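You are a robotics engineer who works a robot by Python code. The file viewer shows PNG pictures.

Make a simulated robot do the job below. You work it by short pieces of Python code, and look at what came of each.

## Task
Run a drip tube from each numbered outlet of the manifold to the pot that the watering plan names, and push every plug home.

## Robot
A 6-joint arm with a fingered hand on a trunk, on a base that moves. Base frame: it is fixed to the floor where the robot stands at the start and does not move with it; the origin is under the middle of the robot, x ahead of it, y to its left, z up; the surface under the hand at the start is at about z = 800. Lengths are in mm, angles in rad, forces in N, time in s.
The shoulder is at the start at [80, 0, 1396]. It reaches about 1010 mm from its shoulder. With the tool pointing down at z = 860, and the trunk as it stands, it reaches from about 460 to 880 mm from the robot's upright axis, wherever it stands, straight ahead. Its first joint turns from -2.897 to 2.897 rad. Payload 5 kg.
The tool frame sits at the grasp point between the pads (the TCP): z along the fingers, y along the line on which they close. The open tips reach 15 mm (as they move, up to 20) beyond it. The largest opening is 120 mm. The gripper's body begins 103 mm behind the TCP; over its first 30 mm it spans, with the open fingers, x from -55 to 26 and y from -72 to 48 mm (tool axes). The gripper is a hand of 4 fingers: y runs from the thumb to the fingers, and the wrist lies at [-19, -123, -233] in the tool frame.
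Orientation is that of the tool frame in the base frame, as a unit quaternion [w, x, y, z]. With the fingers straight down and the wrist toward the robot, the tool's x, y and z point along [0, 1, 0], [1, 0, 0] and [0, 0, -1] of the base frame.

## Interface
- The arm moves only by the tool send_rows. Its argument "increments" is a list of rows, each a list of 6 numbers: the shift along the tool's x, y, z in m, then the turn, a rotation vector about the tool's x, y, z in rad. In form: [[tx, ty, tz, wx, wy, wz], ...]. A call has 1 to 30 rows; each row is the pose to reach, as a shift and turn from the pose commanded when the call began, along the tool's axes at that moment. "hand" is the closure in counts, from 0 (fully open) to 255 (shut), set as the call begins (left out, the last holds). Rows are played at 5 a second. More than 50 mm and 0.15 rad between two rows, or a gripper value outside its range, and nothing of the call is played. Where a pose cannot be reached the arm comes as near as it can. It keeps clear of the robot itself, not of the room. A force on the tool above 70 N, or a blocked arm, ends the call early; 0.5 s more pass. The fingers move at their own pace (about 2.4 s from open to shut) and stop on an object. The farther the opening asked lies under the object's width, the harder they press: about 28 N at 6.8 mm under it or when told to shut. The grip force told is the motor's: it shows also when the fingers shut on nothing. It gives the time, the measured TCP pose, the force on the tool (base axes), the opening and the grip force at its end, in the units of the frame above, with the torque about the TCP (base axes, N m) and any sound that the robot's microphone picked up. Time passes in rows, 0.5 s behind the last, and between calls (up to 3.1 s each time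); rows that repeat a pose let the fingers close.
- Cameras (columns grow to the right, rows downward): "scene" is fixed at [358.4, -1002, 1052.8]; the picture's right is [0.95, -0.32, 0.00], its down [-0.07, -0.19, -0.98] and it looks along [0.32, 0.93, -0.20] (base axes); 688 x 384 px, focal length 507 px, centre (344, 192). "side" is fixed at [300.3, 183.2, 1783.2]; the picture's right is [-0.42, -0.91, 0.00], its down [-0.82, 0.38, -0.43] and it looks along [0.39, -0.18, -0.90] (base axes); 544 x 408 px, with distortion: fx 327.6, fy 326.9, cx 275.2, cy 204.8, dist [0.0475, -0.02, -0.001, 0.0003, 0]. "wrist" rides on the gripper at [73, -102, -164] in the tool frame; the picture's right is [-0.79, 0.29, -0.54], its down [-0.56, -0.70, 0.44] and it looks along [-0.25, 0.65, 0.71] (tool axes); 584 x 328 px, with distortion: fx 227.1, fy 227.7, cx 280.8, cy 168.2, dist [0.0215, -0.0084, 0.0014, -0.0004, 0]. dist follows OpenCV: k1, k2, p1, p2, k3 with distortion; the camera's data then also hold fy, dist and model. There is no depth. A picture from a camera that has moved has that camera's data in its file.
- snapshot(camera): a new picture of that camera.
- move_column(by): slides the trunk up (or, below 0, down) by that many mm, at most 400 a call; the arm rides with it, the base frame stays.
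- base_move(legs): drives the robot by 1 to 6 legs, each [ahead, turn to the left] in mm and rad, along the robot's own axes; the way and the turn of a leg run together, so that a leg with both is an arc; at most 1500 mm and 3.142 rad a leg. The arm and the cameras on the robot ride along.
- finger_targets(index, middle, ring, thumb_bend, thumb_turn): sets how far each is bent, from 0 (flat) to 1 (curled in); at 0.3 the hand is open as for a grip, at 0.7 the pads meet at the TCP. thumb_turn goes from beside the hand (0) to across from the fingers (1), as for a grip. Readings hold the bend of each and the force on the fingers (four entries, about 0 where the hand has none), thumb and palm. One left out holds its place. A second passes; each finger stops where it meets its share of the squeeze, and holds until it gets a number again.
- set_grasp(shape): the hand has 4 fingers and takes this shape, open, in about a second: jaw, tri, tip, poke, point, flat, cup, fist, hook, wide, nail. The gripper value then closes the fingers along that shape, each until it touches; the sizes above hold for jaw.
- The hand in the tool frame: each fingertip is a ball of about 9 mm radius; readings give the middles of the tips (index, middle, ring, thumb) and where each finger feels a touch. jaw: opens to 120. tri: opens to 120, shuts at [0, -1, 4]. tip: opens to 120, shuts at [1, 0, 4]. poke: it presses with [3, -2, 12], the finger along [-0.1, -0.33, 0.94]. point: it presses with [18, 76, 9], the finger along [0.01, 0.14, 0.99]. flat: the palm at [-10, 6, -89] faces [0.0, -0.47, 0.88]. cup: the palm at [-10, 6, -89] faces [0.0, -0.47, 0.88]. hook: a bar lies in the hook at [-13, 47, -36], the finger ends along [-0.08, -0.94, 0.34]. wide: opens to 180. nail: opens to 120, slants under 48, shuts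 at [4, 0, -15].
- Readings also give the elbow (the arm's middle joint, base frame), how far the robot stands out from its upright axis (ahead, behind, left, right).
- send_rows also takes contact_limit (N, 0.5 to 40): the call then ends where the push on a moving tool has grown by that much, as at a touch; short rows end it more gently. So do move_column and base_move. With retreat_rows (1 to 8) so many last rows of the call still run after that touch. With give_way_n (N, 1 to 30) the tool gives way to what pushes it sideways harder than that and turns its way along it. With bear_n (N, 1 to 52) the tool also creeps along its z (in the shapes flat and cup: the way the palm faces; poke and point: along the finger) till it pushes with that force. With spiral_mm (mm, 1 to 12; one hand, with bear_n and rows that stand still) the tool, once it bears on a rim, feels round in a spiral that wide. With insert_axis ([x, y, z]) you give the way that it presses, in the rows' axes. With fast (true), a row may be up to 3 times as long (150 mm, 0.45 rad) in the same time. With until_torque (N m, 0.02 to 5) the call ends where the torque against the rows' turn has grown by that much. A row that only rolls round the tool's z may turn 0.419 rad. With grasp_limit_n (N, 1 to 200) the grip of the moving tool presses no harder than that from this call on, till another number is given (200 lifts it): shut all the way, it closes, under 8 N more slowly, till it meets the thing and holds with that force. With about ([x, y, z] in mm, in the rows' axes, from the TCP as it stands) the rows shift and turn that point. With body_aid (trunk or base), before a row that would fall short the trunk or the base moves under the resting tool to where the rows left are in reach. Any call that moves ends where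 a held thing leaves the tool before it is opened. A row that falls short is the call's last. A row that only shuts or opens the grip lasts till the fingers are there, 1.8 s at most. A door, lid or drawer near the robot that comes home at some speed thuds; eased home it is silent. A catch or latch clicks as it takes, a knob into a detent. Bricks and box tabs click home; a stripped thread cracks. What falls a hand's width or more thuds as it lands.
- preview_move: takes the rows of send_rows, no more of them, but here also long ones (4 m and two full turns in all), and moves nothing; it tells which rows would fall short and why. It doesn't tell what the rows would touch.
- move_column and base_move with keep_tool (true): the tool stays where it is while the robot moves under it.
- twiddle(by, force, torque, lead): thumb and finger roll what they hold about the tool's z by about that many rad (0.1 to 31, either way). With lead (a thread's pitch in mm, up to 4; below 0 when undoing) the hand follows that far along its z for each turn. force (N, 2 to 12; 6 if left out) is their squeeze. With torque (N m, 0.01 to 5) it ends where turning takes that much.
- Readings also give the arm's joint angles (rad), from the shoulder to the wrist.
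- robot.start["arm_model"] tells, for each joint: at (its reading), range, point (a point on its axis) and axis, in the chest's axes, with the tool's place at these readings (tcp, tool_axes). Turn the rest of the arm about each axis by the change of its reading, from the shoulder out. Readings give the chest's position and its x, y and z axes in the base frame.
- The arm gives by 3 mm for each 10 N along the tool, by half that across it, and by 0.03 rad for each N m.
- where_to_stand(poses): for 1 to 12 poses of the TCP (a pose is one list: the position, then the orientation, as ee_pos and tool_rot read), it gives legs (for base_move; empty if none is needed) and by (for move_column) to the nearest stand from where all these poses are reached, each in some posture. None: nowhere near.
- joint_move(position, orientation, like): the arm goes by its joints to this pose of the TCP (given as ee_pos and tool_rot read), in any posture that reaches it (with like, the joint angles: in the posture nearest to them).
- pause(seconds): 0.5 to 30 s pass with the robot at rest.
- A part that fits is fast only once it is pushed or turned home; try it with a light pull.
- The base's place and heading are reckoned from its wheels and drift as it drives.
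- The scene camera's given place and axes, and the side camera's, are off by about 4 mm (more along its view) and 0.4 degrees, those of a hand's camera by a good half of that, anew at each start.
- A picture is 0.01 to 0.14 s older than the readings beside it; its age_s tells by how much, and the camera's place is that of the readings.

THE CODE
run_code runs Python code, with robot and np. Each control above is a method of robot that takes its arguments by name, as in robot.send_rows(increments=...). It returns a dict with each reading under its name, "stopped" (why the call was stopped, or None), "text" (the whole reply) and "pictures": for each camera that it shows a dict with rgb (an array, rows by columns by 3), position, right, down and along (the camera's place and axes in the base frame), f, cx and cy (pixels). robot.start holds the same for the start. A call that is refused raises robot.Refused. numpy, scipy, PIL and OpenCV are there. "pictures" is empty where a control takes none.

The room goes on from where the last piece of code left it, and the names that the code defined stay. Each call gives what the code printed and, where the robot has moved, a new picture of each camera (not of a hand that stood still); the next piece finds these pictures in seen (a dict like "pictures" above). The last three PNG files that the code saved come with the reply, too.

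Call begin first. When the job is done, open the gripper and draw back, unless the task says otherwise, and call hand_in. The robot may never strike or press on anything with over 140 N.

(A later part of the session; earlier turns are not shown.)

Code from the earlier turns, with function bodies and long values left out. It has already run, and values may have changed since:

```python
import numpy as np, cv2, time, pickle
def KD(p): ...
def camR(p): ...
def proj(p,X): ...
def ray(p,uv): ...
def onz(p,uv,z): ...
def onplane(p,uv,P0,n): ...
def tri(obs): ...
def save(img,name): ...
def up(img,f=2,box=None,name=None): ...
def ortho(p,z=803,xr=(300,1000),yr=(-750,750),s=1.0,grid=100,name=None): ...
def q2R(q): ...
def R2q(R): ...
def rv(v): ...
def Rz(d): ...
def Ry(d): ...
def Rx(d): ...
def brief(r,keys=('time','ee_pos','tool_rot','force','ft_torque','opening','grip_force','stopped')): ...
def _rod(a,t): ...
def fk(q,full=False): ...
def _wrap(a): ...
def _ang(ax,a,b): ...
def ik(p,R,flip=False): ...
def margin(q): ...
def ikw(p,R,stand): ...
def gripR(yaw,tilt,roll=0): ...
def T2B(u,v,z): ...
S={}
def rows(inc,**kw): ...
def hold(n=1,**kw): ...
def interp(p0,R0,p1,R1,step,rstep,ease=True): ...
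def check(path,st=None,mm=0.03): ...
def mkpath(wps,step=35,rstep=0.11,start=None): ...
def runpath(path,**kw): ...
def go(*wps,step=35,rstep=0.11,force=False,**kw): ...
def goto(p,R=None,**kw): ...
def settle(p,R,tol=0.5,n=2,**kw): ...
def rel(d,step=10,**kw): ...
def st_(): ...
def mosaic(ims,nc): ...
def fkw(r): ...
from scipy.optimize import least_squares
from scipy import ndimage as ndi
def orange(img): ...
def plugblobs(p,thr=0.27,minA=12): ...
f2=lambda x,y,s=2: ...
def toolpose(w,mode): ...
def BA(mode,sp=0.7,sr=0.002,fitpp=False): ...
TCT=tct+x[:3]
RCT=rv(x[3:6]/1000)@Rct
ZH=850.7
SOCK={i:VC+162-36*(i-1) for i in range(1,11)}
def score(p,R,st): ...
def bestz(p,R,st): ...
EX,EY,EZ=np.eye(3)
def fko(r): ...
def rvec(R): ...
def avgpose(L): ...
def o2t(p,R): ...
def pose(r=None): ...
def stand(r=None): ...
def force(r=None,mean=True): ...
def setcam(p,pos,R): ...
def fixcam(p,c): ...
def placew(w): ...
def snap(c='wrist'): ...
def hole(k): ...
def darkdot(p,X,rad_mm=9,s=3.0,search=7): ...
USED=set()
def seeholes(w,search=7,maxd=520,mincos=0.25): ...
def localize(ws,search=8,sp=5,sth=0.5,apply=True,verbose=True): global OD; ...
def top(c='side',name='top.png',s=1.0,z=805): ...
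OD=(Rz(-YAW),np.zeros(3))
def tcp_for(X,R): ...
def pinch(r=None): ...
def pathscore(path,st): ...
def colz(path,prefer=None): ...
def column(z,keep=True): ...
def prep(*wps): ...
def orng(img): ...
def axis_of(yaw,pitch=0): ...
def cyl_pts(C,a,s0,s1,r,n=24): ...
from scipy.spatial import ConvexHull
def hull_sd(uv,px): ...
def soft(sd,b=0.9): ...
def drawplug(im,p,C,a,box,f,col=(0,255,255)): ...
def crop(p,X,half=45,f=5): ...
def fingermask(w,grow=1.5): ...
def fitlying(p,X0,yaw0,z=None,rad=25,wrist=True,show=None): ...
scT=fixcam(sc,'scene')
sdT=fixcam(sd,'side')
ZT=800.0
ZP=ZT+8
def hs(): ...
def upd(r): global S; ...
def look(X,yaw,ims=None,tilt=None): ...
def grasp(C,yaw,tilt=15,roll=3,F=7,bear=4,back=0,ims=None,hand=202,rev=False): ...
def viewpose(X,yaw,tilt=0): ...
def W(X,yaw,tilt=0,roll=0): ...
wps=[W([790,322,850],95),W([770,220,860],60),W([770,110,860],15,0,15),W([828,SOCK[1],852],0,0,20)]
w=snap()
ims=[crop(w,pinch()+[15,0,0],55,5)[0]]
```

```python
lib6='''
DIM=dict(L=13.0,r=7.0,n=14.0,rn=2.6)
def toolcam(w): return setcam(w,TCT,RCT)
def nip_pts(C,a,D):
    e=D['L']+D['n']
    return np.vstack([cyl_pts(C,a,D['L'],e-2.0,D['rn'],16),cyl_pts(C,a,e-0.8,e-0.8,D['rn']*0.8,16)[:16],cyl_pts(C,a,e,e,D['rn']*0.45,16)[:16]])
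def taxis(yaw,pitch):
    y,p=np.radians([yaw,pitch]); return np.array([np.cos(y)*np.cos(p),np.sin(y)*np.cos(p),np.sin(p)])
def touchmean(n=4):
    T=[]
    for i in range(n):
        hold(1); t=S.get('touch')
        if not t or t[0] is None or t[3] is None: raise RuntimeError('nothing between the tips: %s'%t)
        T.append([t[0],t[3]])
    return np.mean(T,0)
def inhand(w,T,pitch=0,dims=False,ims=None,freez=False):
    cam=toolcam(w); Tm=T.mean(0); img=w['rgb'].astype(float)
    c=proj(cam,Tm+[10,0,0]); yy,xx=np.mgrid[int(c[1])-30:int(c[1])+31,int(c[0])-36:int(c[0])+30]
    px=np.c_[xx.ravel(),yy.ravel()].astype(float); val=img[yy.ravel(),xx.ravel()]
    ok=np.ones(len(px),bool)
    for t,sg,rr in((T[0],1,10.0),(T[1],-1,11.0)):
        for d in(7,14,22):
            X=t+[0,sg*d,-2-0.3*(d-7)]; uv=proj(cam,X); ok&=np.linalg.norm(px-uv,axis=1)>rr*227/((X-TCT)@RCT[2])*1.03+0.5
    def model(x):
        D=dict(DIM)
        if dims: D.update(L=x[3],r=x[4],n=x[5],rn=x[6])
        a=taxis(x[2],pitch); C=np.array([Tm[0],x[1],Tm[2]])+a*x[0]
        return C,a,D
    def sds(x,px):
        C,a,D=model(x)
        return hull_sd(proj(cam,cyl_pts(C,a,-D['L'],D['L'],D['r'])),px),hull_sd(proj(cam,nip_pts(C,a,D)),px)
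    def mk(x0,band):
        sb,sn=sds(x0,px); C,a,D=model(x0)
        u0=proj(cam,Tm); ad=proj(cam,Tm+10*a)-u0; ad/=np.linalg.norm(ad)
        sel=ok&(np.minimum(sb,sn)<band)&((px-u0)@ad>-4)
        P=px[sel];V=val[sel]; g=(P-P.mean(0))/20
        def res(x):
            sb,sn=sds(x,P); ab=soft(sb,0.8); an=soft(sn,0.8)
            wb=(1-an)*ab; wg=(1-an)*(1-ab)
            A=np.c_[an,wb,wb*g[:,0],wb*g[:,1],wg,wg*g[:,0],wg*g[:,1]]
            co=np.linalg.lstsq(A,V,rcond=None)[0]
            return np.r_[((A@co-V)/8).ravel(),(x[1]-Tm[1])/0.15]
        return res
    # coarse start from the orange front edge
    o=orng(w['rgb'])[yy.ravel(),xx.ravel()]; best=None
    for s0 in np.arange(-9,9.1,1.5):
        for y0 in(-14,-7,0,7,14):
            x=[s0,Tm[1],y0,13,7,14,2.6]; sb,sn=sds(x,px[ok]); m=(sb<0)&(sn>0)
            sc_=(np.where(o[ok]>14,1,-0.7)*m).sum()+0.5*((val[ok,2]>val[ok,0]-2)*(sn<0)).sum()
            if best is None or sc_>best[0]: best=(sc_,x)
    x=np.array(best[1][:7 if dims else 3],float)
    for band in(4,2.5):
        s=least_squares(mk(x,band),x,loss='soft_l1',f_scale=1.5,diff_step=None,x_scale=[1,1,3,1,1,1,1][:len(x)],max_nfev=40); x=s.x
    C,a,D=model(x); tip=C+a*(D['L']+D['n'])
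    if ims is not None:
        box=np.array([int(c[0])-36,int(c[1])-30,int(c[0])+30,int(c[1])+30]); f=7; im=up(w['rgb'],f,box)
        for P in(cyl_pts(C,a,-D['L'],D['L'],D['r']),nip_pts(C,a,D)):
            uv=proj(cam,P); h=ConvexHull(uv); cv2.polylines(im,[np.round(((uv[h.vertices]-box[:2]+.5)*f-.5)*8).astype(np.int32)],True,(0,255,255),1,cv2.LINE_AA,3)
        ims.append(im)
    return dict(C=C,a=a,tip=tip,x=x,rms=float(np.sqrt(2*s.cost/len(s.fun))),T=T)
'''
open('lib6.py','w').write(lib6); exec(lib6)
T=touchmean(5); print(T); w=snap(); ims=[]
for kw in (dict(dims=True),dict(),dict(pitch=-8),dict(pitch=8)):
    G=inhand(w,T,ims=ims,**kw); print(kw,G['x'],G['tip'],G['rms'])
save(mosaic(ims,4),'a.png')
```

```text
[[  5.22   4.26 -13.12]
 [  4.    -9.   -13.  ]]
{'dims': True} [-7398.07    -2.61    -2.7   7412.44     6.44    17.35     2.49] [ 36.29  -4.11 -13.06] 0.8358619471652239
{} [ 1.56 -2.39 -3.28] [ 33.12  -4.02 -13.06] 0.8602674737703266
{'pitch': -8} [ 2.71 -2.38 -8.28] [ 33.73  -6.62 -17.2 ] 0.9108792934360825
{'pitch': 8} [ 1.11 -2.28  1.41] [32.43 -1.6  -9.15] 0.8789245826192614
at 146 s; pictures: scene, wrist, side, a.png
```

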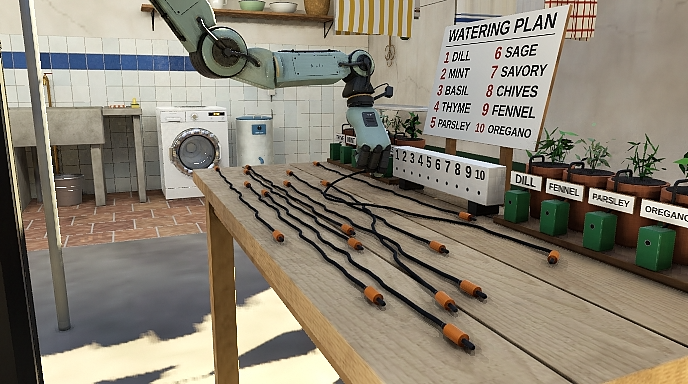

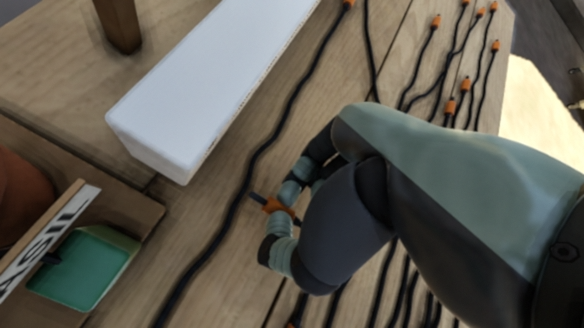

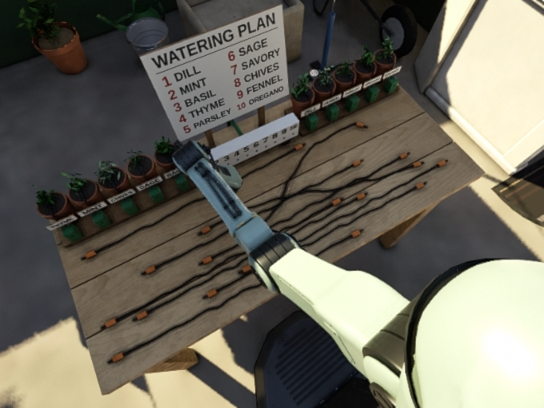

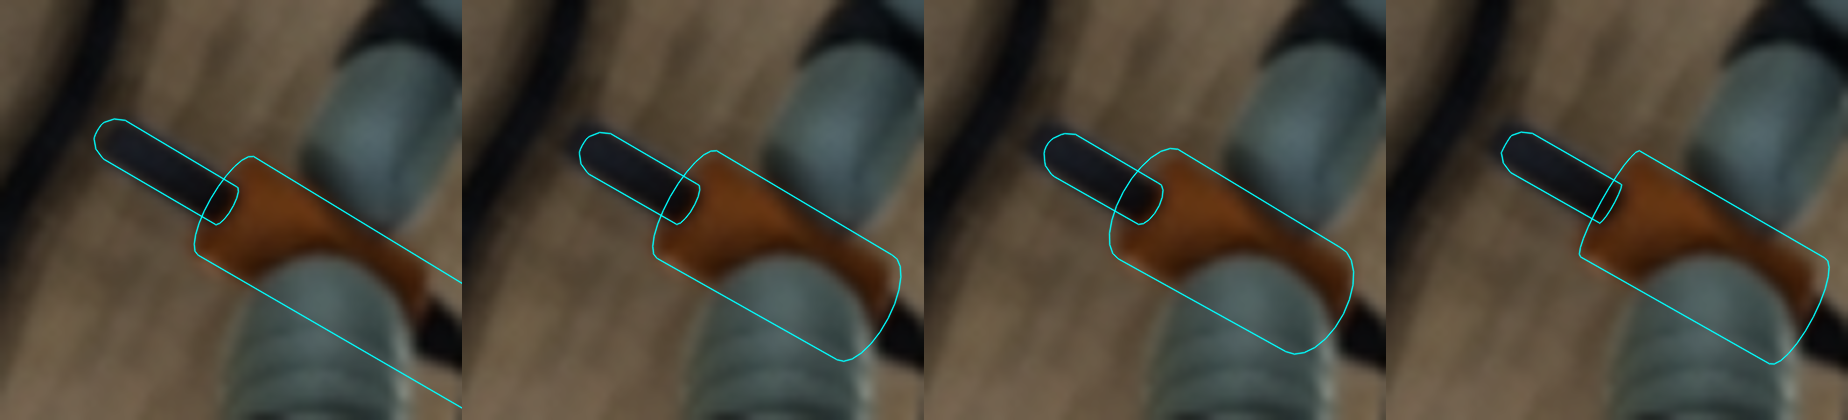

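```python
DIM.update(L=12.5,r=6.8,n=16.5,rn=2.5)
go(W([825,-20,852],-30,0,0),step=15,rstep=0.06); hold(2); hs()
T=touchmean(4); print(T); w=snap(); ims=[]
sc_=snap('scene'); p,R=w['pose']
for pitch in(-8,0,8):
    G=inhand(w,T,pitch=pitch,ims=ims); print(pitch,G['x'],G['tip'],G['rms'])
im,box=crop(sc_,p+R@[20,-3,-13],21,20)
for pitch,col in((-8,(255,0,0)),(0,(0,255,255)),(8,(0,0,255))):
    G=inhand(w,T,pitch=pitch)
    uv=proj(sc_,np.array([p+R@G['C'],p+R@G['tip']])); cv2.polylines(im,[np.round(((uv-box[:2]+.5)*20-.5)*8).astype(np.int32)],False,col,1,cv2.LINE_AA,3)
for k in (1,2,3): cv2.drawMarker(im,tuple(np.round((proj(sc_,hole(k))-box[:2]+.5)*20-.5).astype(int)),(0,255,0),0,10,1)
save(im,'b.png'); save(np.hstack(ims),'a.png')
```

```text
pinch [824.85 -19.56 852.73] F [-0.1   0.45  0.02] open 4.9 grip 19.9 tips [4.8, 10.4, -15.3] [3.3, -14.8, -17.5] ff [18.3, 16.7] touch [[4.8, 4.1, -11.7], None, None, [4.2, -8.6, -13.5]]
[[  4.08   4.2  -12.12]
 [  3.95  -8.68 -12.85]]
-8 [ 3.19 -2.04 -9.52] [ 35.45  -7.31 -16.97] 0.8160517224138334
0 [ 1.78 -2.04 -4.62] [ 34.69  -4.52 -12.49] 0.8020900625560028
8 [ 1.21 -2.01  0.24] [33.93 -1.89 -8.28] 0.8892085391542603
at 150 s; pictures: scene, wrist, side, b.png, a.png
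```

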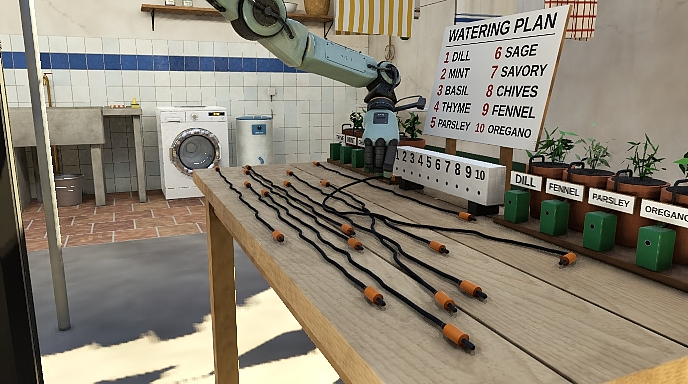

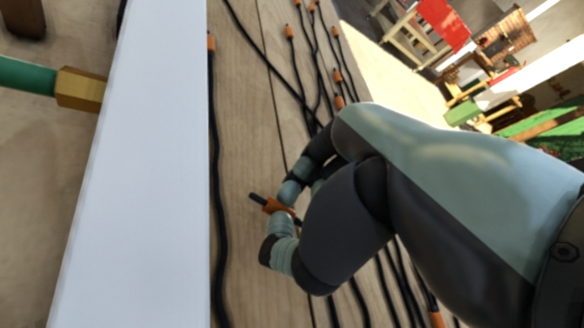

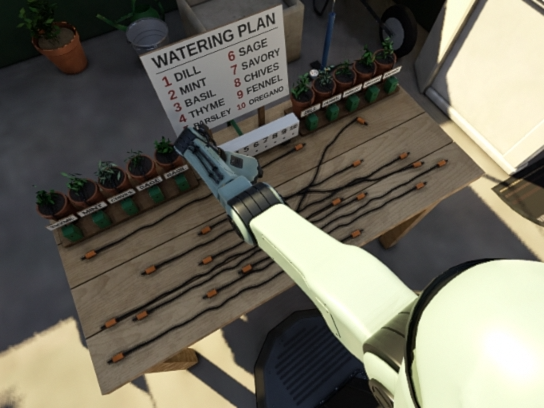

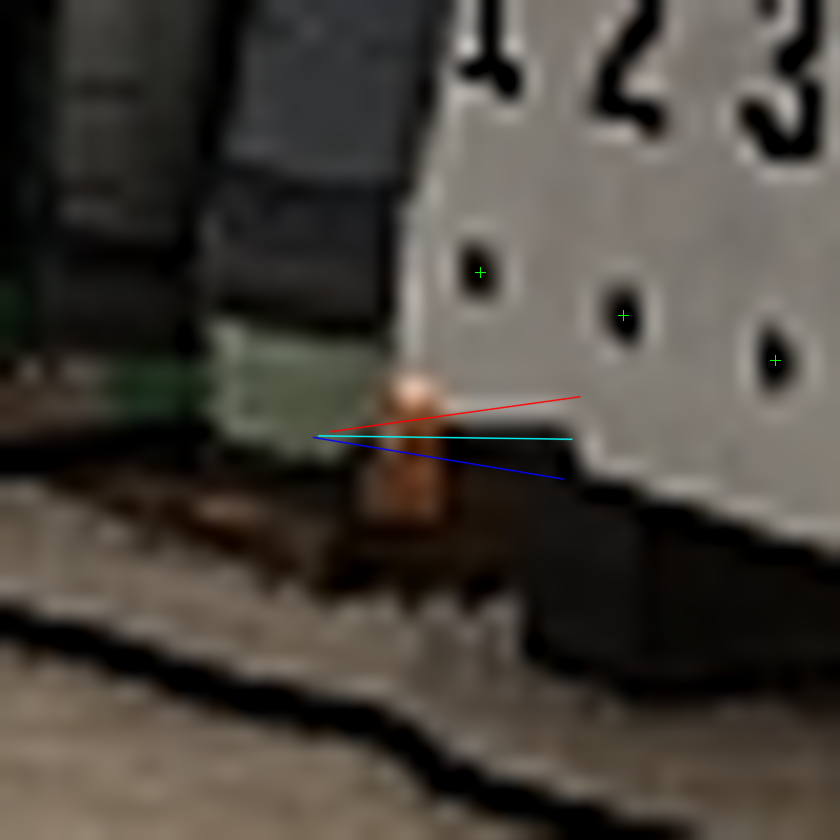

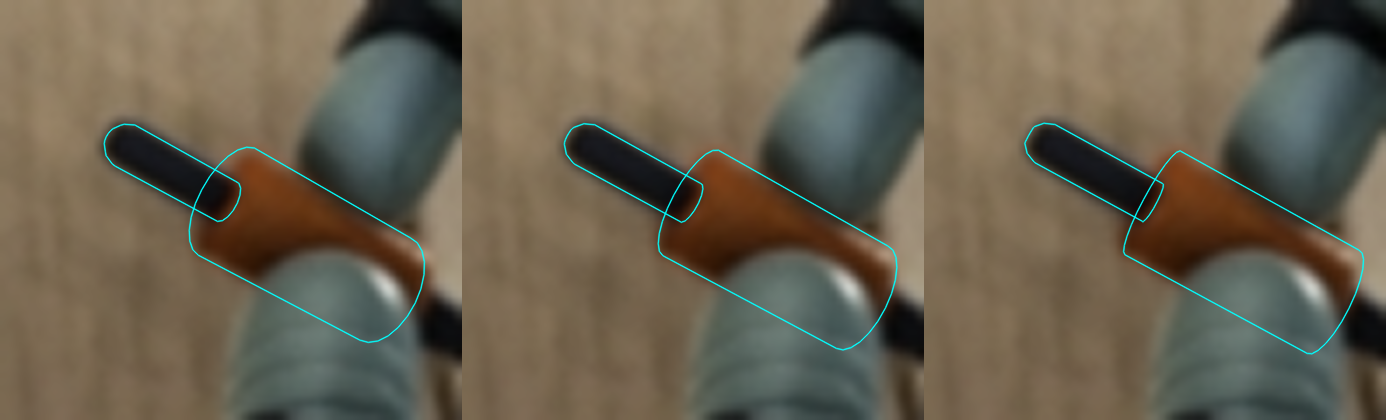

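```python
def inspose(G,X,roll,pitch=0,yaw=0):
    "tool pose that puts the nipple tip at X with the plug along +u"
    a=G['a']; ax=np.cross(a,EX); Rc=rv(ax/max(1e-9,np.linalg.norm(ax))*np.arccos(np.clip(a[0],-1,1)))
    R=gripR(yaw,pitch,roll)@Rc
    return np.asarray(X,float)-R@G['tip'],R
def tipnow(G):
    p,R=pose(); return p+R@G['tip']
DZ=np.array([0,0,1.2])
G=inhand(w,T+DZ); H=hole(1)
go(W([815,40,855],-10,0,10),inspose(G,H-[28,0,0],20),step=15,rstep=0.06); hold(1)
T=touchmean(4); ims=[]; w=snap(); G=inhand(w,T+DZ,ims=ims); print(T.mean(0),G['x'],G['tip'],G['rms'])
go(inspose(G,H-[6,0,0],20),step=6); hold(2); print('tip',tipnow(G)-H)
e=H-[6,0,0]-tipnow(G); 
if np.linalg.norm(e[1:])>0.6: rel(e*[0,1,1]); hold(2); print('tip',tipnow(G)-H)
rel([14,0,0],step=1,contact_limit=3); print('tip',tipnow(G)-H); hs()
ims.append(cv2.resize(crop(snap(),tipnow(G),42,5)[0],(420,420)))
save(np.hstack(ims),'a.png')
```

```text
[  4.05  -2.7  -13.02] [ 1.65 -1.33 -6.55] [ 34.5   -4.82 -11.82] 0.9561980963558984
tip [-7.35  1.85 -1.8 ]
tip [-6.82 -0.8   0.28]
   >> stopped in row 11: the force on the tool changed by as much as was asked 
tip [ 1.79 -0.59  0.3 ]
pinch [872.    72.18 854.1 ] F [-0.06 -0.7  -0.8 ] open 4.8 grip 19.6 tips [4.8, 10.4, -15.3] [3.3, -14.8, -17.5] ff [18.0, 16.8] touch [[3.6, 4.2, -12.3], None, None, [3.9, -8.0, -13.9]]
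at 160 s; pictures: scene, wrist, side, a.png
```

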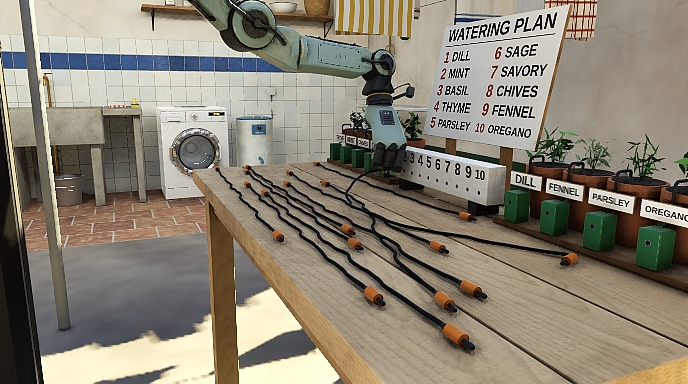

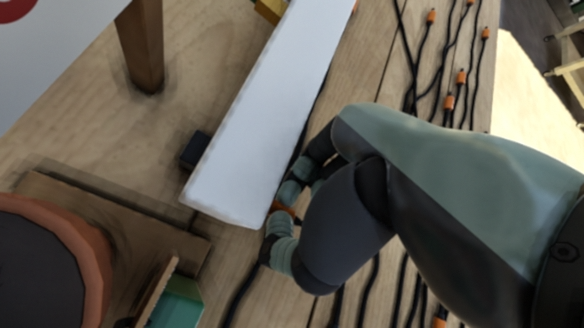

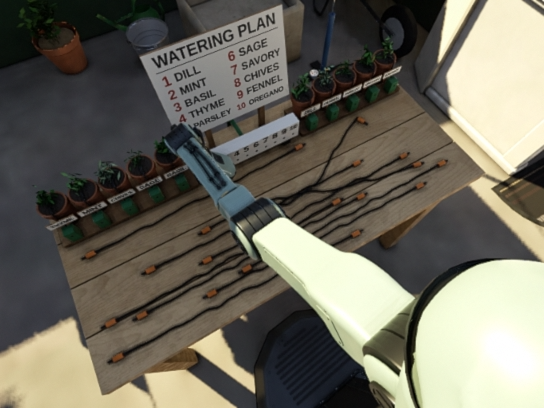

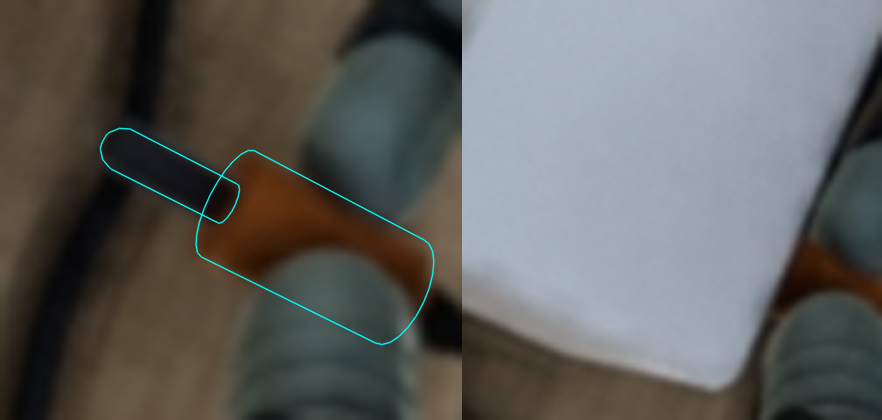

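```python
def axisT():
    p,R=pose(); return [float(x) for x in R.T@EX]
def rep(G,H): print('t',S['time'],'tip',tipnow(G)-H,'F',force(),'Tq',OD[0]@np.array(S['ft_torque']),'touch',S.get('touch'),'tips',S['fingertips'][0],S['fingertips'][3])
for i in range(3):
    hold(4,bear_n=6,insert_axis=axisT()); rep(G,H)
ims=[crop(snap(),pinch(),42,5)[0]]; save(np.hstack(ims),'a.png')
```

```text
t 160.7 tip [ 2.41 -0.7   0.57] F [-3.68 -0.26 -0.31] Tq [-0.02 -0.05 -0.03] touch [[4.7, 3.9, -12.5], None, None, [3.7, -7.3, -12.8]] tips [4.8, 10.4, -15.3] [3.3, -14.8, -17.5]
t 161.7 tip [ 2.05 -0.78  0.28] F [-5.73 -0.4  -0.17] Tq [ 0.02 -0.09 -0.04] touch [[4.0, 4.6, -12.2], None, None, [3.0, -7.8, -13.0]] tips [4.8, 10.4, -15.3] [3.3, -14.8, -17.5]
t 162.7 tip [ 2.18 -0.75  0.25] F [-5.69 -0.58 -0.17] Tq [ 0.01 -0.06 -0.07] touch [[4.4, 4.0, -11.9], None, None, [3.1, -8.2, -13.0]] tips [4.8, 10.4, -15.3] [3.3, -14.8, -17.5]
at 163 s; pictures: scene, wrist, side, a.png
```

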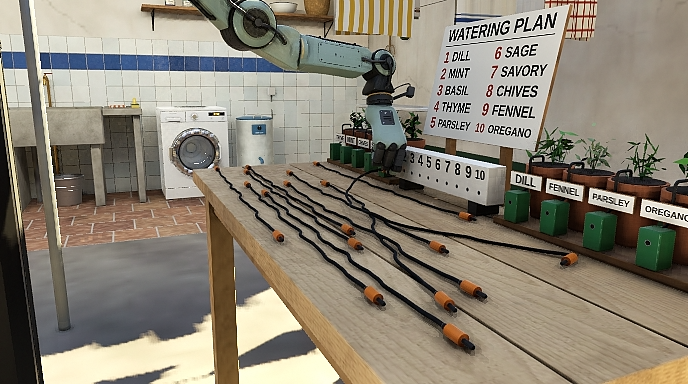

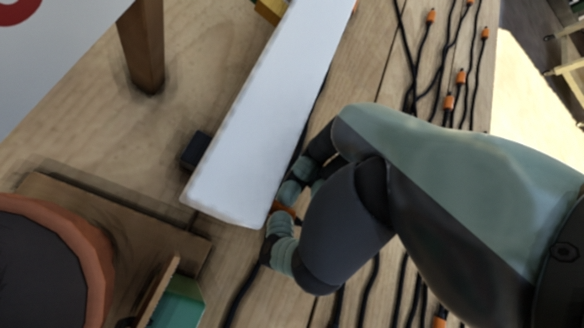

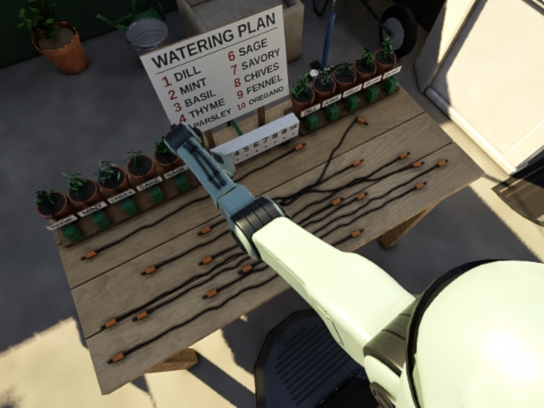

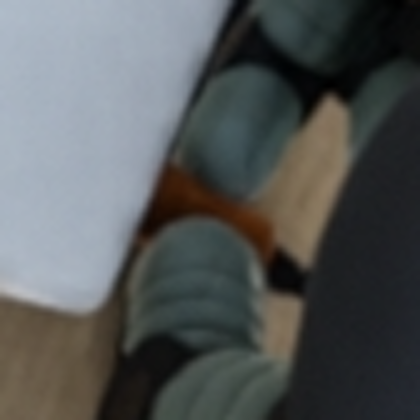

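```python
hold(5,bear_n=12,spiral_mm=4,insert_axis=axisT()); rep(G,H); hs()
ims=[crop(snap(),pinch(),42,5)[0]]; ims.append(cv2.resize(crop(snap('scene'),H,25,10)[0],(420,420))); save(np.hstack(ims),'a.png')
```

```text
>> stopped in row 5: it sank and bears again, or is held from two sides ['the tool went since the first touch: [12.4, 1.8, -0.2]']
t 166.0 tip [14.67  1.96 -0.84] F [-4.41 -0.29  0.12] Tq [-0.   -0.16  0.05] touch [[0.8, 5.0, -8.5], None, None, [0.3, -9.1, -11.1]] tips [5.3, 10.5, -13.8] [1.9, -14.3, -17.1]
pinch [885.    73.9  853.47] F [-4.41 -0.29  0.12] open 4.6 grip 19.6 tips [5.3, 10.5, -13.8] [1.9, -14.3, -17.1] ff [20.5, 23.8] touch [[0.8, 5.0, -8.5], None, None, [0.3, -9.1, -11.1]]
at 166 s; pictures: scene, wrist, side, a.png
```

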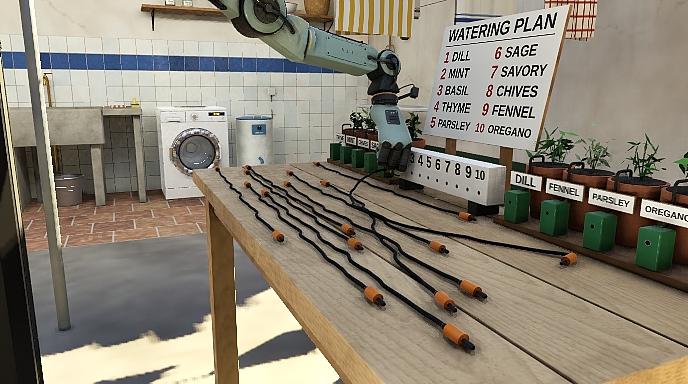

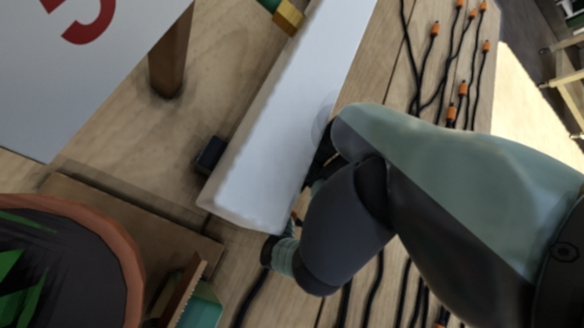

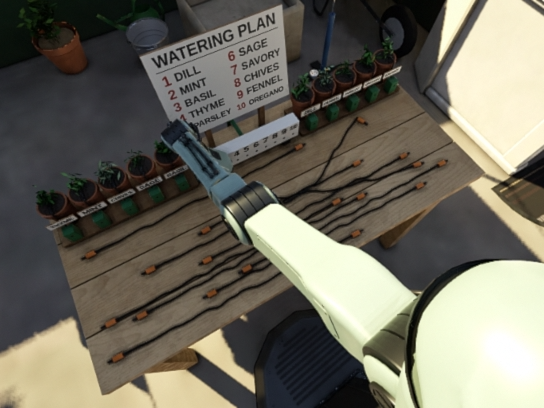

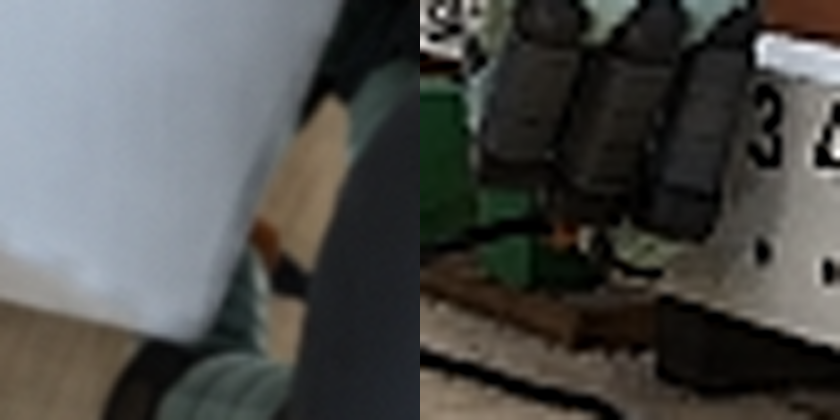

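```python
for F in (10,14,18):
    hold(5,bear_n=F,insert_axis=axisT()); rep(G,H); print('   ',S['finger forces'])
    if S['extra'] or S['stopped']: break
ims=[crop(snap(),pinch(),42,5)[0]]; ims.append(cv2.resize(crop(snap('scene'),H,25,10)[0],(420,420))); save(np.hstack(ims),'a.png')
```

```text
t 167.2 tip [14.89  1.04 -1.02] F [-8.23  0.81  2.9 ] Tq [-0.01 -0.2   0.01] touch [[1.4, 4.5, -9.5], None, None, [1.1, -7.7, -11.0]] tips [5.3, 10.5, -13.8] [1.9, -14.3, -17.1]
    [20.0, 0.0, 0.1, 0.0, 22.0, 0.0]
t 168.4 tip [17.23  0.99 -0.93] F [-11.79   1.     3.6 ] Tq [-0.01 -0.42 -0.2 ] touch [[2.2, 3.6, -8.9], None, None, [1.7, -8.3, -11.2]] tips [5.3, 10.5, -13.8] [1.9, -14.3, -17.1]
    [21.8, 0.0, 0.1, 0.0, 22.7, 0.0]
   >>  ['heard: snap']
t 169.6 tip [20.03  0.35 -0.79] F [-17.13   1.27   5.52] Tq [-0.14 -0.71 -0.55] touch [[2.1, 4.2, -9.6], None, None, [1.6, -8.2, -12.3]] tips [5.3, 10.5, -13.8] [1.1, -15.8, -17.4]
    [27.3, 0.1, 0.0, 0.0, 21.8, 0.1]
at 170 s; pictures: scene, wrist, side, a.png
```

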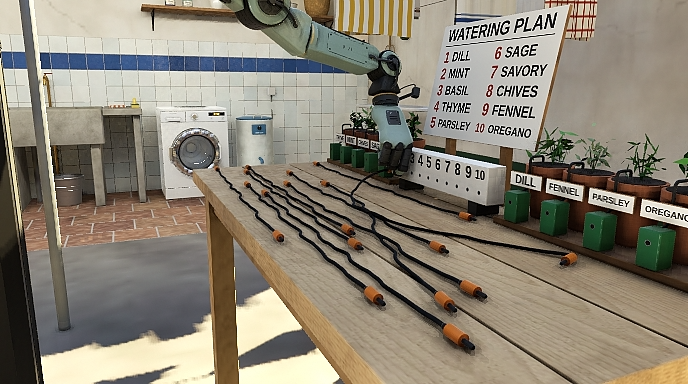

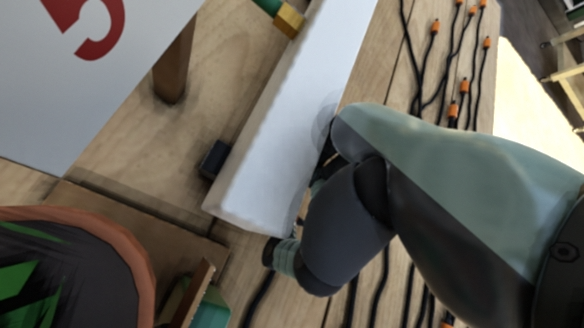

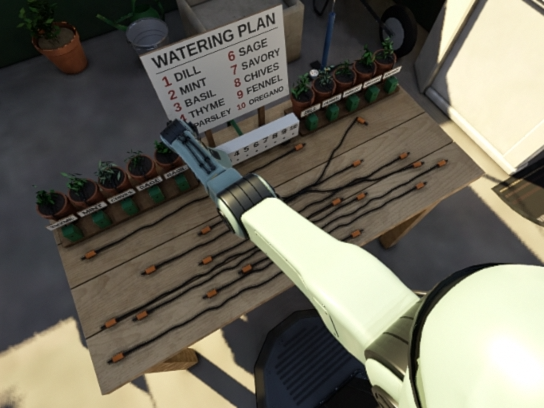

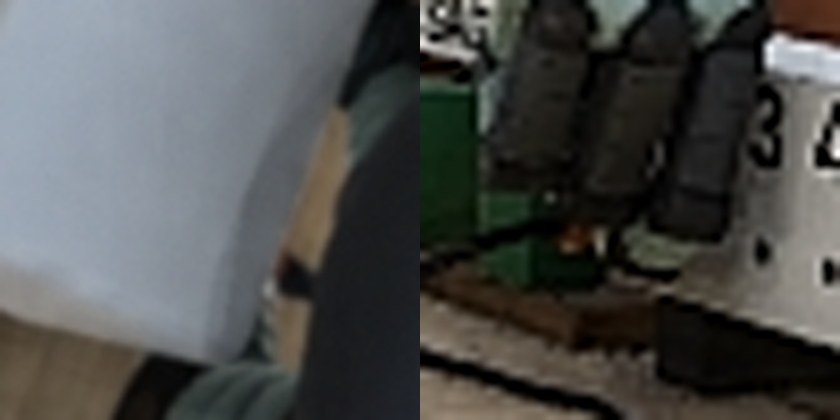

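```python
hold(4,bear_n=2,insert_axis=axisT()); rep(G,H)
hold(4,hand=200); hs()
rel([-25,0,0],step=5); hs()
rel([-20,0,45],step=12)
go(W([790,-10,900],35,15,0),W([780,-30,880],45,15,0),step=25); hold(2)
w1=snap(); localize([w1],apply=False)
im,box=crop(w1,H,60,6); save(im,'a.png'); _=top()
```

```text
t 170.6 tip [18.23  1.03 -0.81] F [-4.62  0.7   2.27] Tq [ 0.01 -0.34 -0.32] touch [[1.9, 3.8, -8.9], None, None, [2.0, -8.5, -11.0]] tips [5.3, 10.5, -13.8] [2.2, -15.4, -16.6]
pinch [888.09  72.65 853.72] F [-1.07  0.54  0.54] open 25.7 grip 0.1 tips [3.7, 21.9, -16.1] [2.5, -22.7, -17.0] ff [1.5, 0.1] touch [[20.9, 37.5, -83.0], None, None, None]
pinch [862.57  72.57 853.41] F [1.24 0.4  0.2 ] open 26.7 grip 0.0 tips [3.7, 22.5, -16.1] [2.5, -22.7, -17.0] ff [0.0, 0.0] touch None
localize [[1, 2, 3, 4, 5, 6, 7]] d [-1.74 -0.98  0.05] sd [0.62 2.16 0.17] cost 21.3
at 179 s; pictures: scene, wrist, side, a.png, top.png
```

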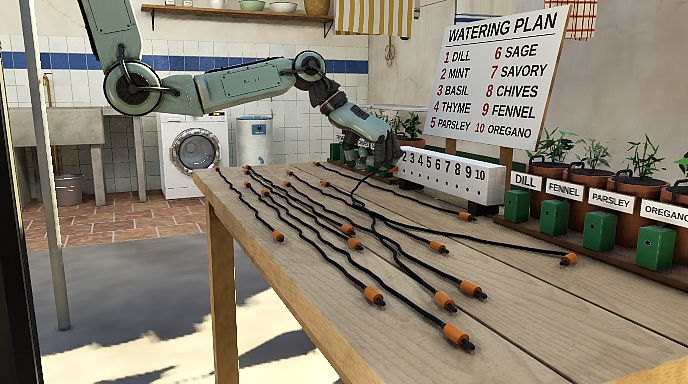

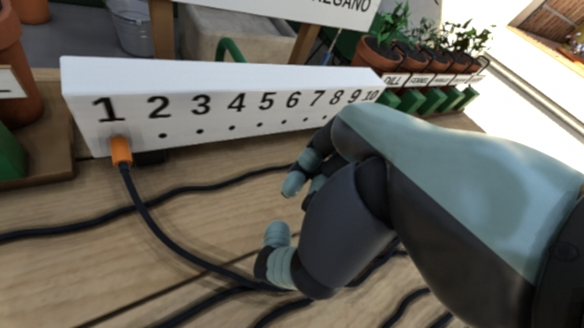

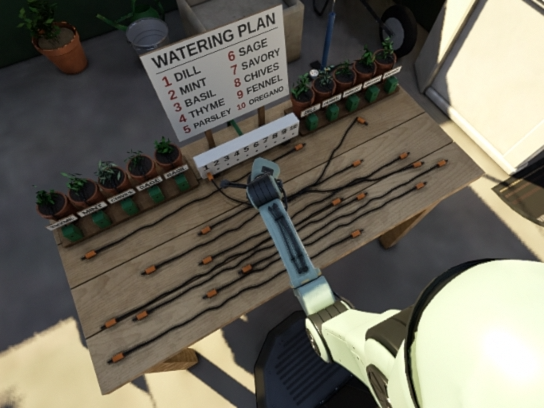

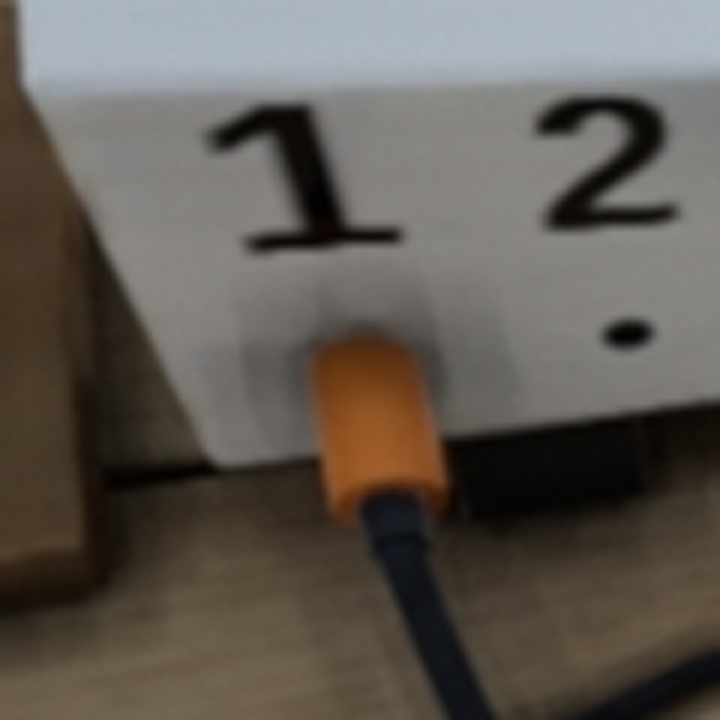

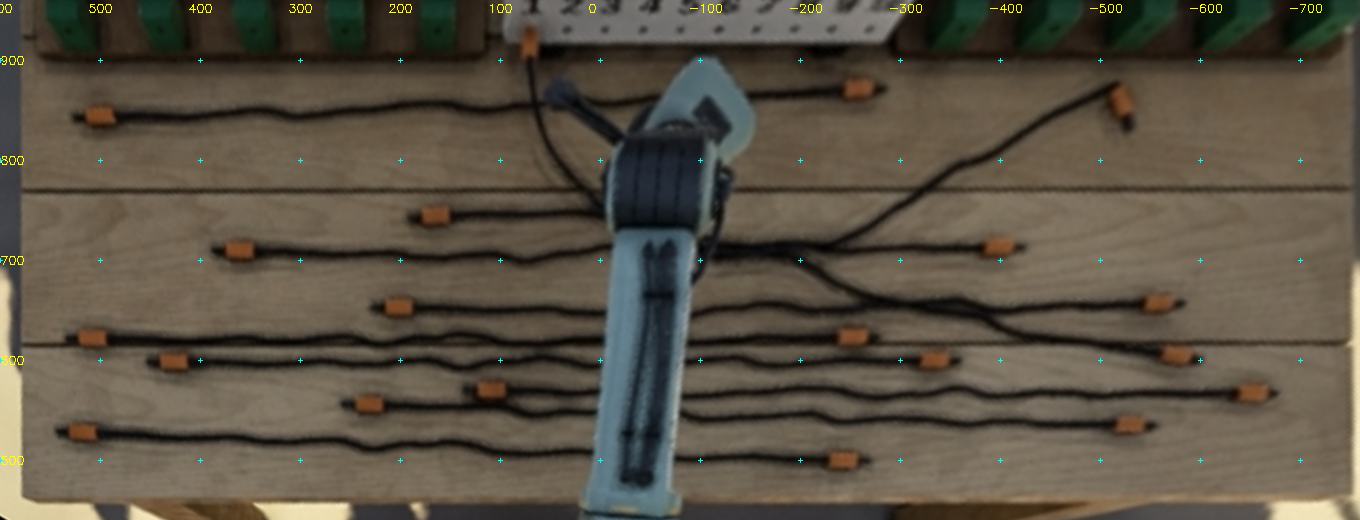

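```python
USED.add(1)
go(W([790,-200,880],50,15,0),step=25); hold(2); w2=snap()
go(W([780,-430,880],70,15,0),step=30); hold(2); w3=snap()
localize([w1,w2,w3]); 
w1,w2,w3=[placew(w) for w in (w1,w2,w3)]; localize([w1,w2,w3],apply=False)
print('pot rim',tri([(scT,f2(1377,410,2.5)),(sdT,f2(906,285,3))]))
print('plant top',onplane(scT,f2(1395,320,2.5),[985,0,0],EX),onplane(scT,f2(1590,335,2.5),[985,0,0],EX),onplane(scT,f2(1030,280,2.5),[985,0,0],EX))
print('block top',onplane(scT,f2(1592,568,2.5),[902,0,0],EX),onplane(scT,f2(1640,577,2.5),[902,0,0],EX), 'tray',onz(scT,f2(1233,553,2.5),800))
lib7='''
def handspheres(o=28):
    h=o/2
    return np.array([[3,-(h+9),-16.5,9],[3,-(h+22),-20,10],[3,-(h+35),-24,11],[3,-(h+40),-46,11],[3,-(h+45),-68,14],[0,-40,-100,26],
     [4,h+9,-15,9],[6,h+30,-19.5,9],[9,h+46,-44,10],[11,47,-64,10],[11.5,41,-83,10],[14,42,-105,12],[-12,45,-40,10],[-33,42,-48,10],[-12,5,-38,9],[-33,5,-47,9],
     [-15,20,-120,40],[-15,-20,-140,42],[-19,-60,-165,42],[-19,-90,-190,48],[-19,-123,-233,70],[73,-102,-164,24],[35,-100,-185,16]],float)
def _box(P,lo,hi):
    d=np.maximum(np.array(lo)-P,P-np.array(hi)); return np.linalg.norm(np.maximum(d,0),axis=1)+np.minimum(d.max(1),0)
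def envdist(P):
    D={'manifold':_box(P,[902,-276,826],[952,101,900]),'trayL':_box(P,[890,108,790],[1045,570,813]),'trayR':_box(P,[890,-745,790],[1045,-283,813])}
    n=np.array([-0.976,0,0.218]); s=(P-[998,0,932])@np.array([0.218,0,0.976])
    D['sign']=_box(np.c_[(P-[998,0,932])@n,P[:,1],s],[-12,-290,0],[0,115,278])
    for k,v in SOCK.items():
        if isinstance(k,str):
            D['block'+k]=_box(P,[902,v-18,810],[936,v+18,873]); D['label'+k]=_box(P,[933,v-41,874],[940,v+41,901])
            r=np.hypot(P[:,0]-988,P[:,1]-v); D['pot'+k]=np.hypot(np.maximum(r-44,0),np.maximum(P[:,2]-935,0))
            D['plant'+k]=np.hypot(np.maximum(r-38,0),np.maximum(P[:,2]-990,0))
        if k in USED: D['plug%s'%k]=np.hypot(np.maximum(np.hypot(P[:,1]-v,P[:,2]-ZH)-7,0),np.maximum(872-P[:,0],0))
    return D
def clear(path,o=28,skip=()):
    Sp=handspheres(o); best=(999,None)
    for i,(p,R) in enumerate(path):
        P=p+Sp[:,:3]@R.T
        for k,d in envdist(P).items():
            if k in skip: continue
            d=d-Sp[:,3]; j=int(d.argmin())
            if d[j]<best[0]: best=(round(float(d[j]),1),k,'sphere%d'%j,'at %d/%d'%(i+1,len(path)))
    return best
'''
open('lib7.py','w').write(lib7); exec(lib7)
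ims=[]; print(fitlying(w3,[855,-520],195,show=ims)); save(ims[0],'a.png')
```

```text
localize [[2, 3, 4, 5, 6, 7], [4, 5, 6, 7, 8, 9, 10], [8, 9, 10, 'DILL', 'FENNEL']] d [-1.09  1.54 -0.2 ] sd [0.39 1.04 0.08] cost 2.6
localize [[2, 3, 4, 5, 6, 7], [4, 5, 6, 7, 8, 9, 10], [8, 9, 10, 'DILL', 'FENNEL']] d [ 0.01  0.12 -0.01] sd [0.39 1.04 0.08] cost 2.5
pot rim (array([ 990.75, -335.23,  912.76]), [1.14, 0.61])
plant top [ 985.   -352.09  980.97] [ 985.   -502.78  983.11] [985.   148.34 986.37]
block top [ 902.   -582.33  867.81] [ 902.   -609.18  869.94] tray [ 915.88 -280.17  800.  ]
Traceback (most recent call last):
  File "code37", line 40, in <module>
    ims=[]; print(fitlying(w3,[855,-520],195,show=ims)); save(ims[0],'a.png')
                  ~~~~~~~~^^^^^^^^^^^^^^^^^^^^^^^^^^^^
RuntimeError: plug not seen
at 184 s; pictures: scene, wrist, side
```

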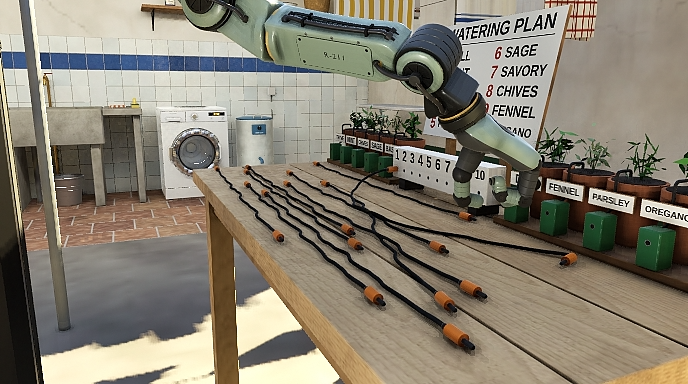

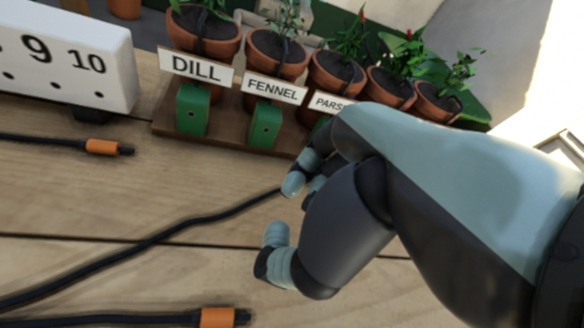

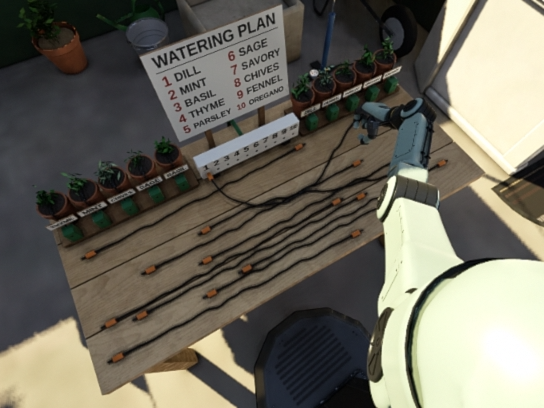

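```python
lib8='''
def W(X,yaw,tilt=0,roll=0):
    R=gripR(yaw,tilt,roll); return tcp_for(X,R),R
def drive(d,turn=0):
    legs=([[0,float(turn)]] if turn else [])+([[float(d),0]] if d else [])
    r=upd(robot.base_move(legs=legs,keep_tool=True)); print('stand',np.array(stand()),'pinch',pinch()); return r
def plan(*wps,o=28,start=None,st=None,skip=()):
    path=[start or pose()]+mkpath(wps,start=start); st=st or stand()
    zs=np.arange(1150,1551,25.); sub=path[::2]+[path[-1]]
    s=np.array([pathscore(sub,tuple(st[:3])+(z,)) for z in zs]); i=int(np.argmax(s))
    return 'z %d score %.2f clear %s'%(zs[i],s[i],clear(path,o,skip))
def mv(*wps,minclear=4,o=28,skip=(),**kw):
    "checked move: clearance, trunk height, then go"
    path=mkpath(wps); c=clear(path,o,skip)
    if c[0]<minclear: raise RuntimeError('clearance %s'%(c,))
    st=stand()
    if pathscore(path,st)<0.12: prep(*wps)
    return go(*wps,**kw)
def loc(vs=(-40,-260),apply=True):
    ws=[]
    for v in vs:
        mv(W([785,v,890],55,15,0)); hold(2); ws.append(snap())
    return localize(ws,apply=apply)
'''
open('lib8.py','w').write(lib8); exec(lib8)
mv(W([760,-260,930],60,10))
drive(115)
loc((-420,-200))
print(stand())
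for yw in(15,): print(plan(W([855,-520,850],yw),W([855,-520,808],yw),W([830,-500,850],yw+20),W([790,-400,850],100),W([790,-345,850],170),W([790,-345,808],170)))
```

```text
stand [ 267.56   33.9     0.12 1450.9 ] pinch [ 764.03 -257.5   926.91]
localize [[10, 'DILL', 'FENNEL'], [3, 4, 5, 6, 7, 8, 9, 10]] d [-1.29 -1.35 -0.02] sd [0.52 1.06 0.09] cost 2.3
(np.float64(265.939869726597), np.float64(32.276207614426035), 0.11798545005378051, np.float64(1349.1999999999998))
z 1325 score 0.04 clear (11.6, 'trayR', 'sphere7', 'at 13/42')
at 196 s; pictures: scene, wrist, side
```

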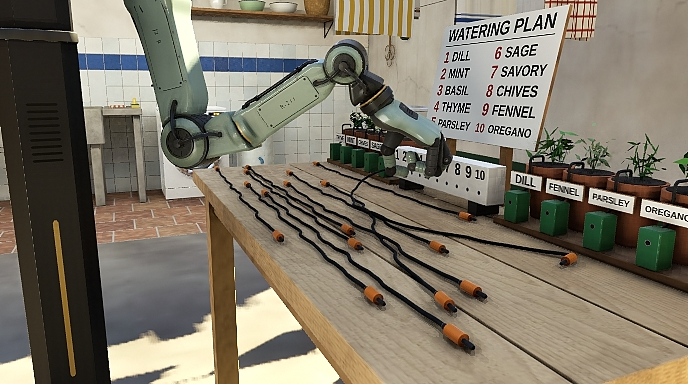

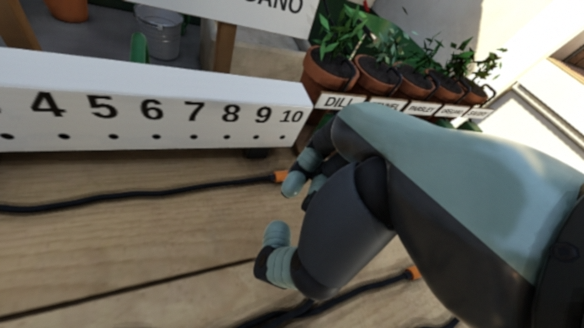

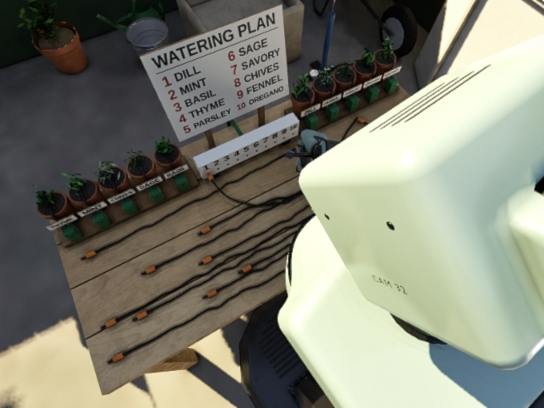

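```python
lib9='''
def viewpose(X,ty,dz=34):
    R=gripR(ty,0); a=axis_of(ty); n=np.cross(EZ,a)
    return tcp_for(np.array([X[0],X[1],ZP])-50*a+8*n+[0,0,dz],R),R
def fitlying(p,X0,yaw0,z=None,rad=30,wrist=True,show=None):
    z=ZP if z is None else z
    o=orng(p['rgb']); X0=np.array([X0[0],X0[1],z])
    lab,n=ndi.label(o>20); best=None
    for i in range(1,n+1):
        ys,xs=np.nonzero(lab==i)
        if len(xs)<(25 if wrist else 6): continue
        X=onz(p,np.array([xs.mean(),ys.mean()]),z); d=np.linalg.norm(X-X0)
        if d<rad and(best is None or d<best[0]): best=(d,X,xs,ys)
    if best is None: raise RuntimeError('plug not seen')
    _,X,xs,ys=best; H,W_=o.shape
    yy,xx=np.mgrid[max(0,ys.min()-5):min(H,ys.max()+6),max(0,xs.min()-5):min(W_,xs.max()+6)]
    lev=np.percentile(o[ys,xs],40)
    px=np.c_[xx.ravel(),yy.ravel()].astype(float); val=np.clip(o[yy,xx].ravel()/lev,0,1)
    def res(x): return soft(hull_sd(proj(p,cyl_pts(np.array([x[0],x[1],z]),axis_of(x[2]),-12.3,12.3,6.8)),px),1.1)-val
    s=min((least_squares(res,[X[0],X[1],yaw0+d],x_scale=[1,1,3],max_nfev=30) for d in(0,-45,45)),key=lambda s:s.cost)
    C=np.array([s.x[0],s.x[1],z]); yaw=(s.x[2]-yaw0+90)%180-90+yaw0
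    im,box=crop(p,C,45 if wrist else 15,5 if wrist else 15); drawplug(im,p,C,axis_of(yaw),box,5 if wrist else 15)
    if show is not None: show.append(im)
    return C,yaw,float(np.sqrt(2*s.cost/max(1,val.sum())))
def drawplug(im,p,C,a,box,f,col=(0,255,255)):
    for s0,s1,r in((-12.5,12.5,7),(12.5,28.5,2.5)):
        uv=proj(p,cyl_pts(C,a,s0,s1,r)); h=ConvexHull(uv)
        pts=((uv[h.vertices]-box[:2]+.5)*f-.5)
        cv2.polylines(im,[np.round(pts*8).astype(np.int32)],True,col,1,cv2.LINE_AA,3)
def look(X,yaw,ims=None,rev=0,via=()):
    "rev: tool yaw = plug yaw + rev"
    wp=viewpose(X,yaw+rev); hi=(wp[0]+[0,0,40],wp[1])
    mv(*via,hi,wp,hand=196,grasp_limit_n=200); hold(2)
    C,y,e=fitlying(snap(),X,yaw,show=ims); print('plug',C,'yaw %.1f fit %.2f'%(y,e)); return C,y
def grasp(C,yaw,back=6,rev=0,F=24,hand=198,ims=None,roll=0,minclear=4):
    R=gripR(yaw+rev,0,roll); C=np.array([C[0],C[1],ZP])-back*axis_of(yaw)
    c=clear([(tcp_for(C,R),R)])
    if c[0]<minclear: raise RuntimeError('clearance %s'%(c,))
    if pathscore([(tcp_for(C+[0,0,30],R),R),(tcp_for(C,R),R)],stand())<0.08: prep((tcp_for(C+[0,0,30],R),R),(tcp_for(C,R),R))
    go((tcp_for(C+[0,0,30],R),R),hand=hand,step=20)
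    goto(tcp_for(C+[0,0,12],R),R,step=10); hold(1)
    goto(tcp_for(C+[0,0,-5],R),R,step=1.5,contact_limit=3)
    hold(3,bear_n=3); z=pinch()[2]; print('down at',pinch(),'off',pinch()-C,'touch',S.get('touch'))
    if z>813.5: 
        if ims is not None: ims.append(crop(snap(),pinch(),45,5)[0])
        raise RuntimeError('stopped high')
    hold(7,hand=255,grasp_limit_n=5,bear_n=3)
    rel([0,0,8],step=8); 
    if S['stopped']: raise RuntimeError('lost')
    hold(4,hand=255,grasp_limit_n=12); hold(5,hand=255,grasp_limit_n=F); hs()
    if ims is not None: ims.append(crop(snap(),pinch(),45,5)[0])
    t=S.get('touch')
    if S['stopped'] or not t or t[0] is None or t[3] is None: raise RuntimeError('no hold')
def putdown(hand=196):
    z=pinch()[2]
    if z>822: rel([0,0,822-z],step=10)
    rel([0,0,-20],step=2,contact_limit=2.5); print('put down at',pinch())
    hold(4,hand=hand); rel([0,0,35],step=7)
'''
open('lib9.py','w').write(lib9); exec(lib9)
ZP=ZT+7.5
ims=[]; C,yaw=look([855,-520],195,ims,rev=-180)
save(ims[0],'a.png')
```

```text
plug [ 856.01 -517.8   807.5 ] yaw 202.0 fit 0.12
at 199 s; pictures: scene, wrist, side, a.png
```

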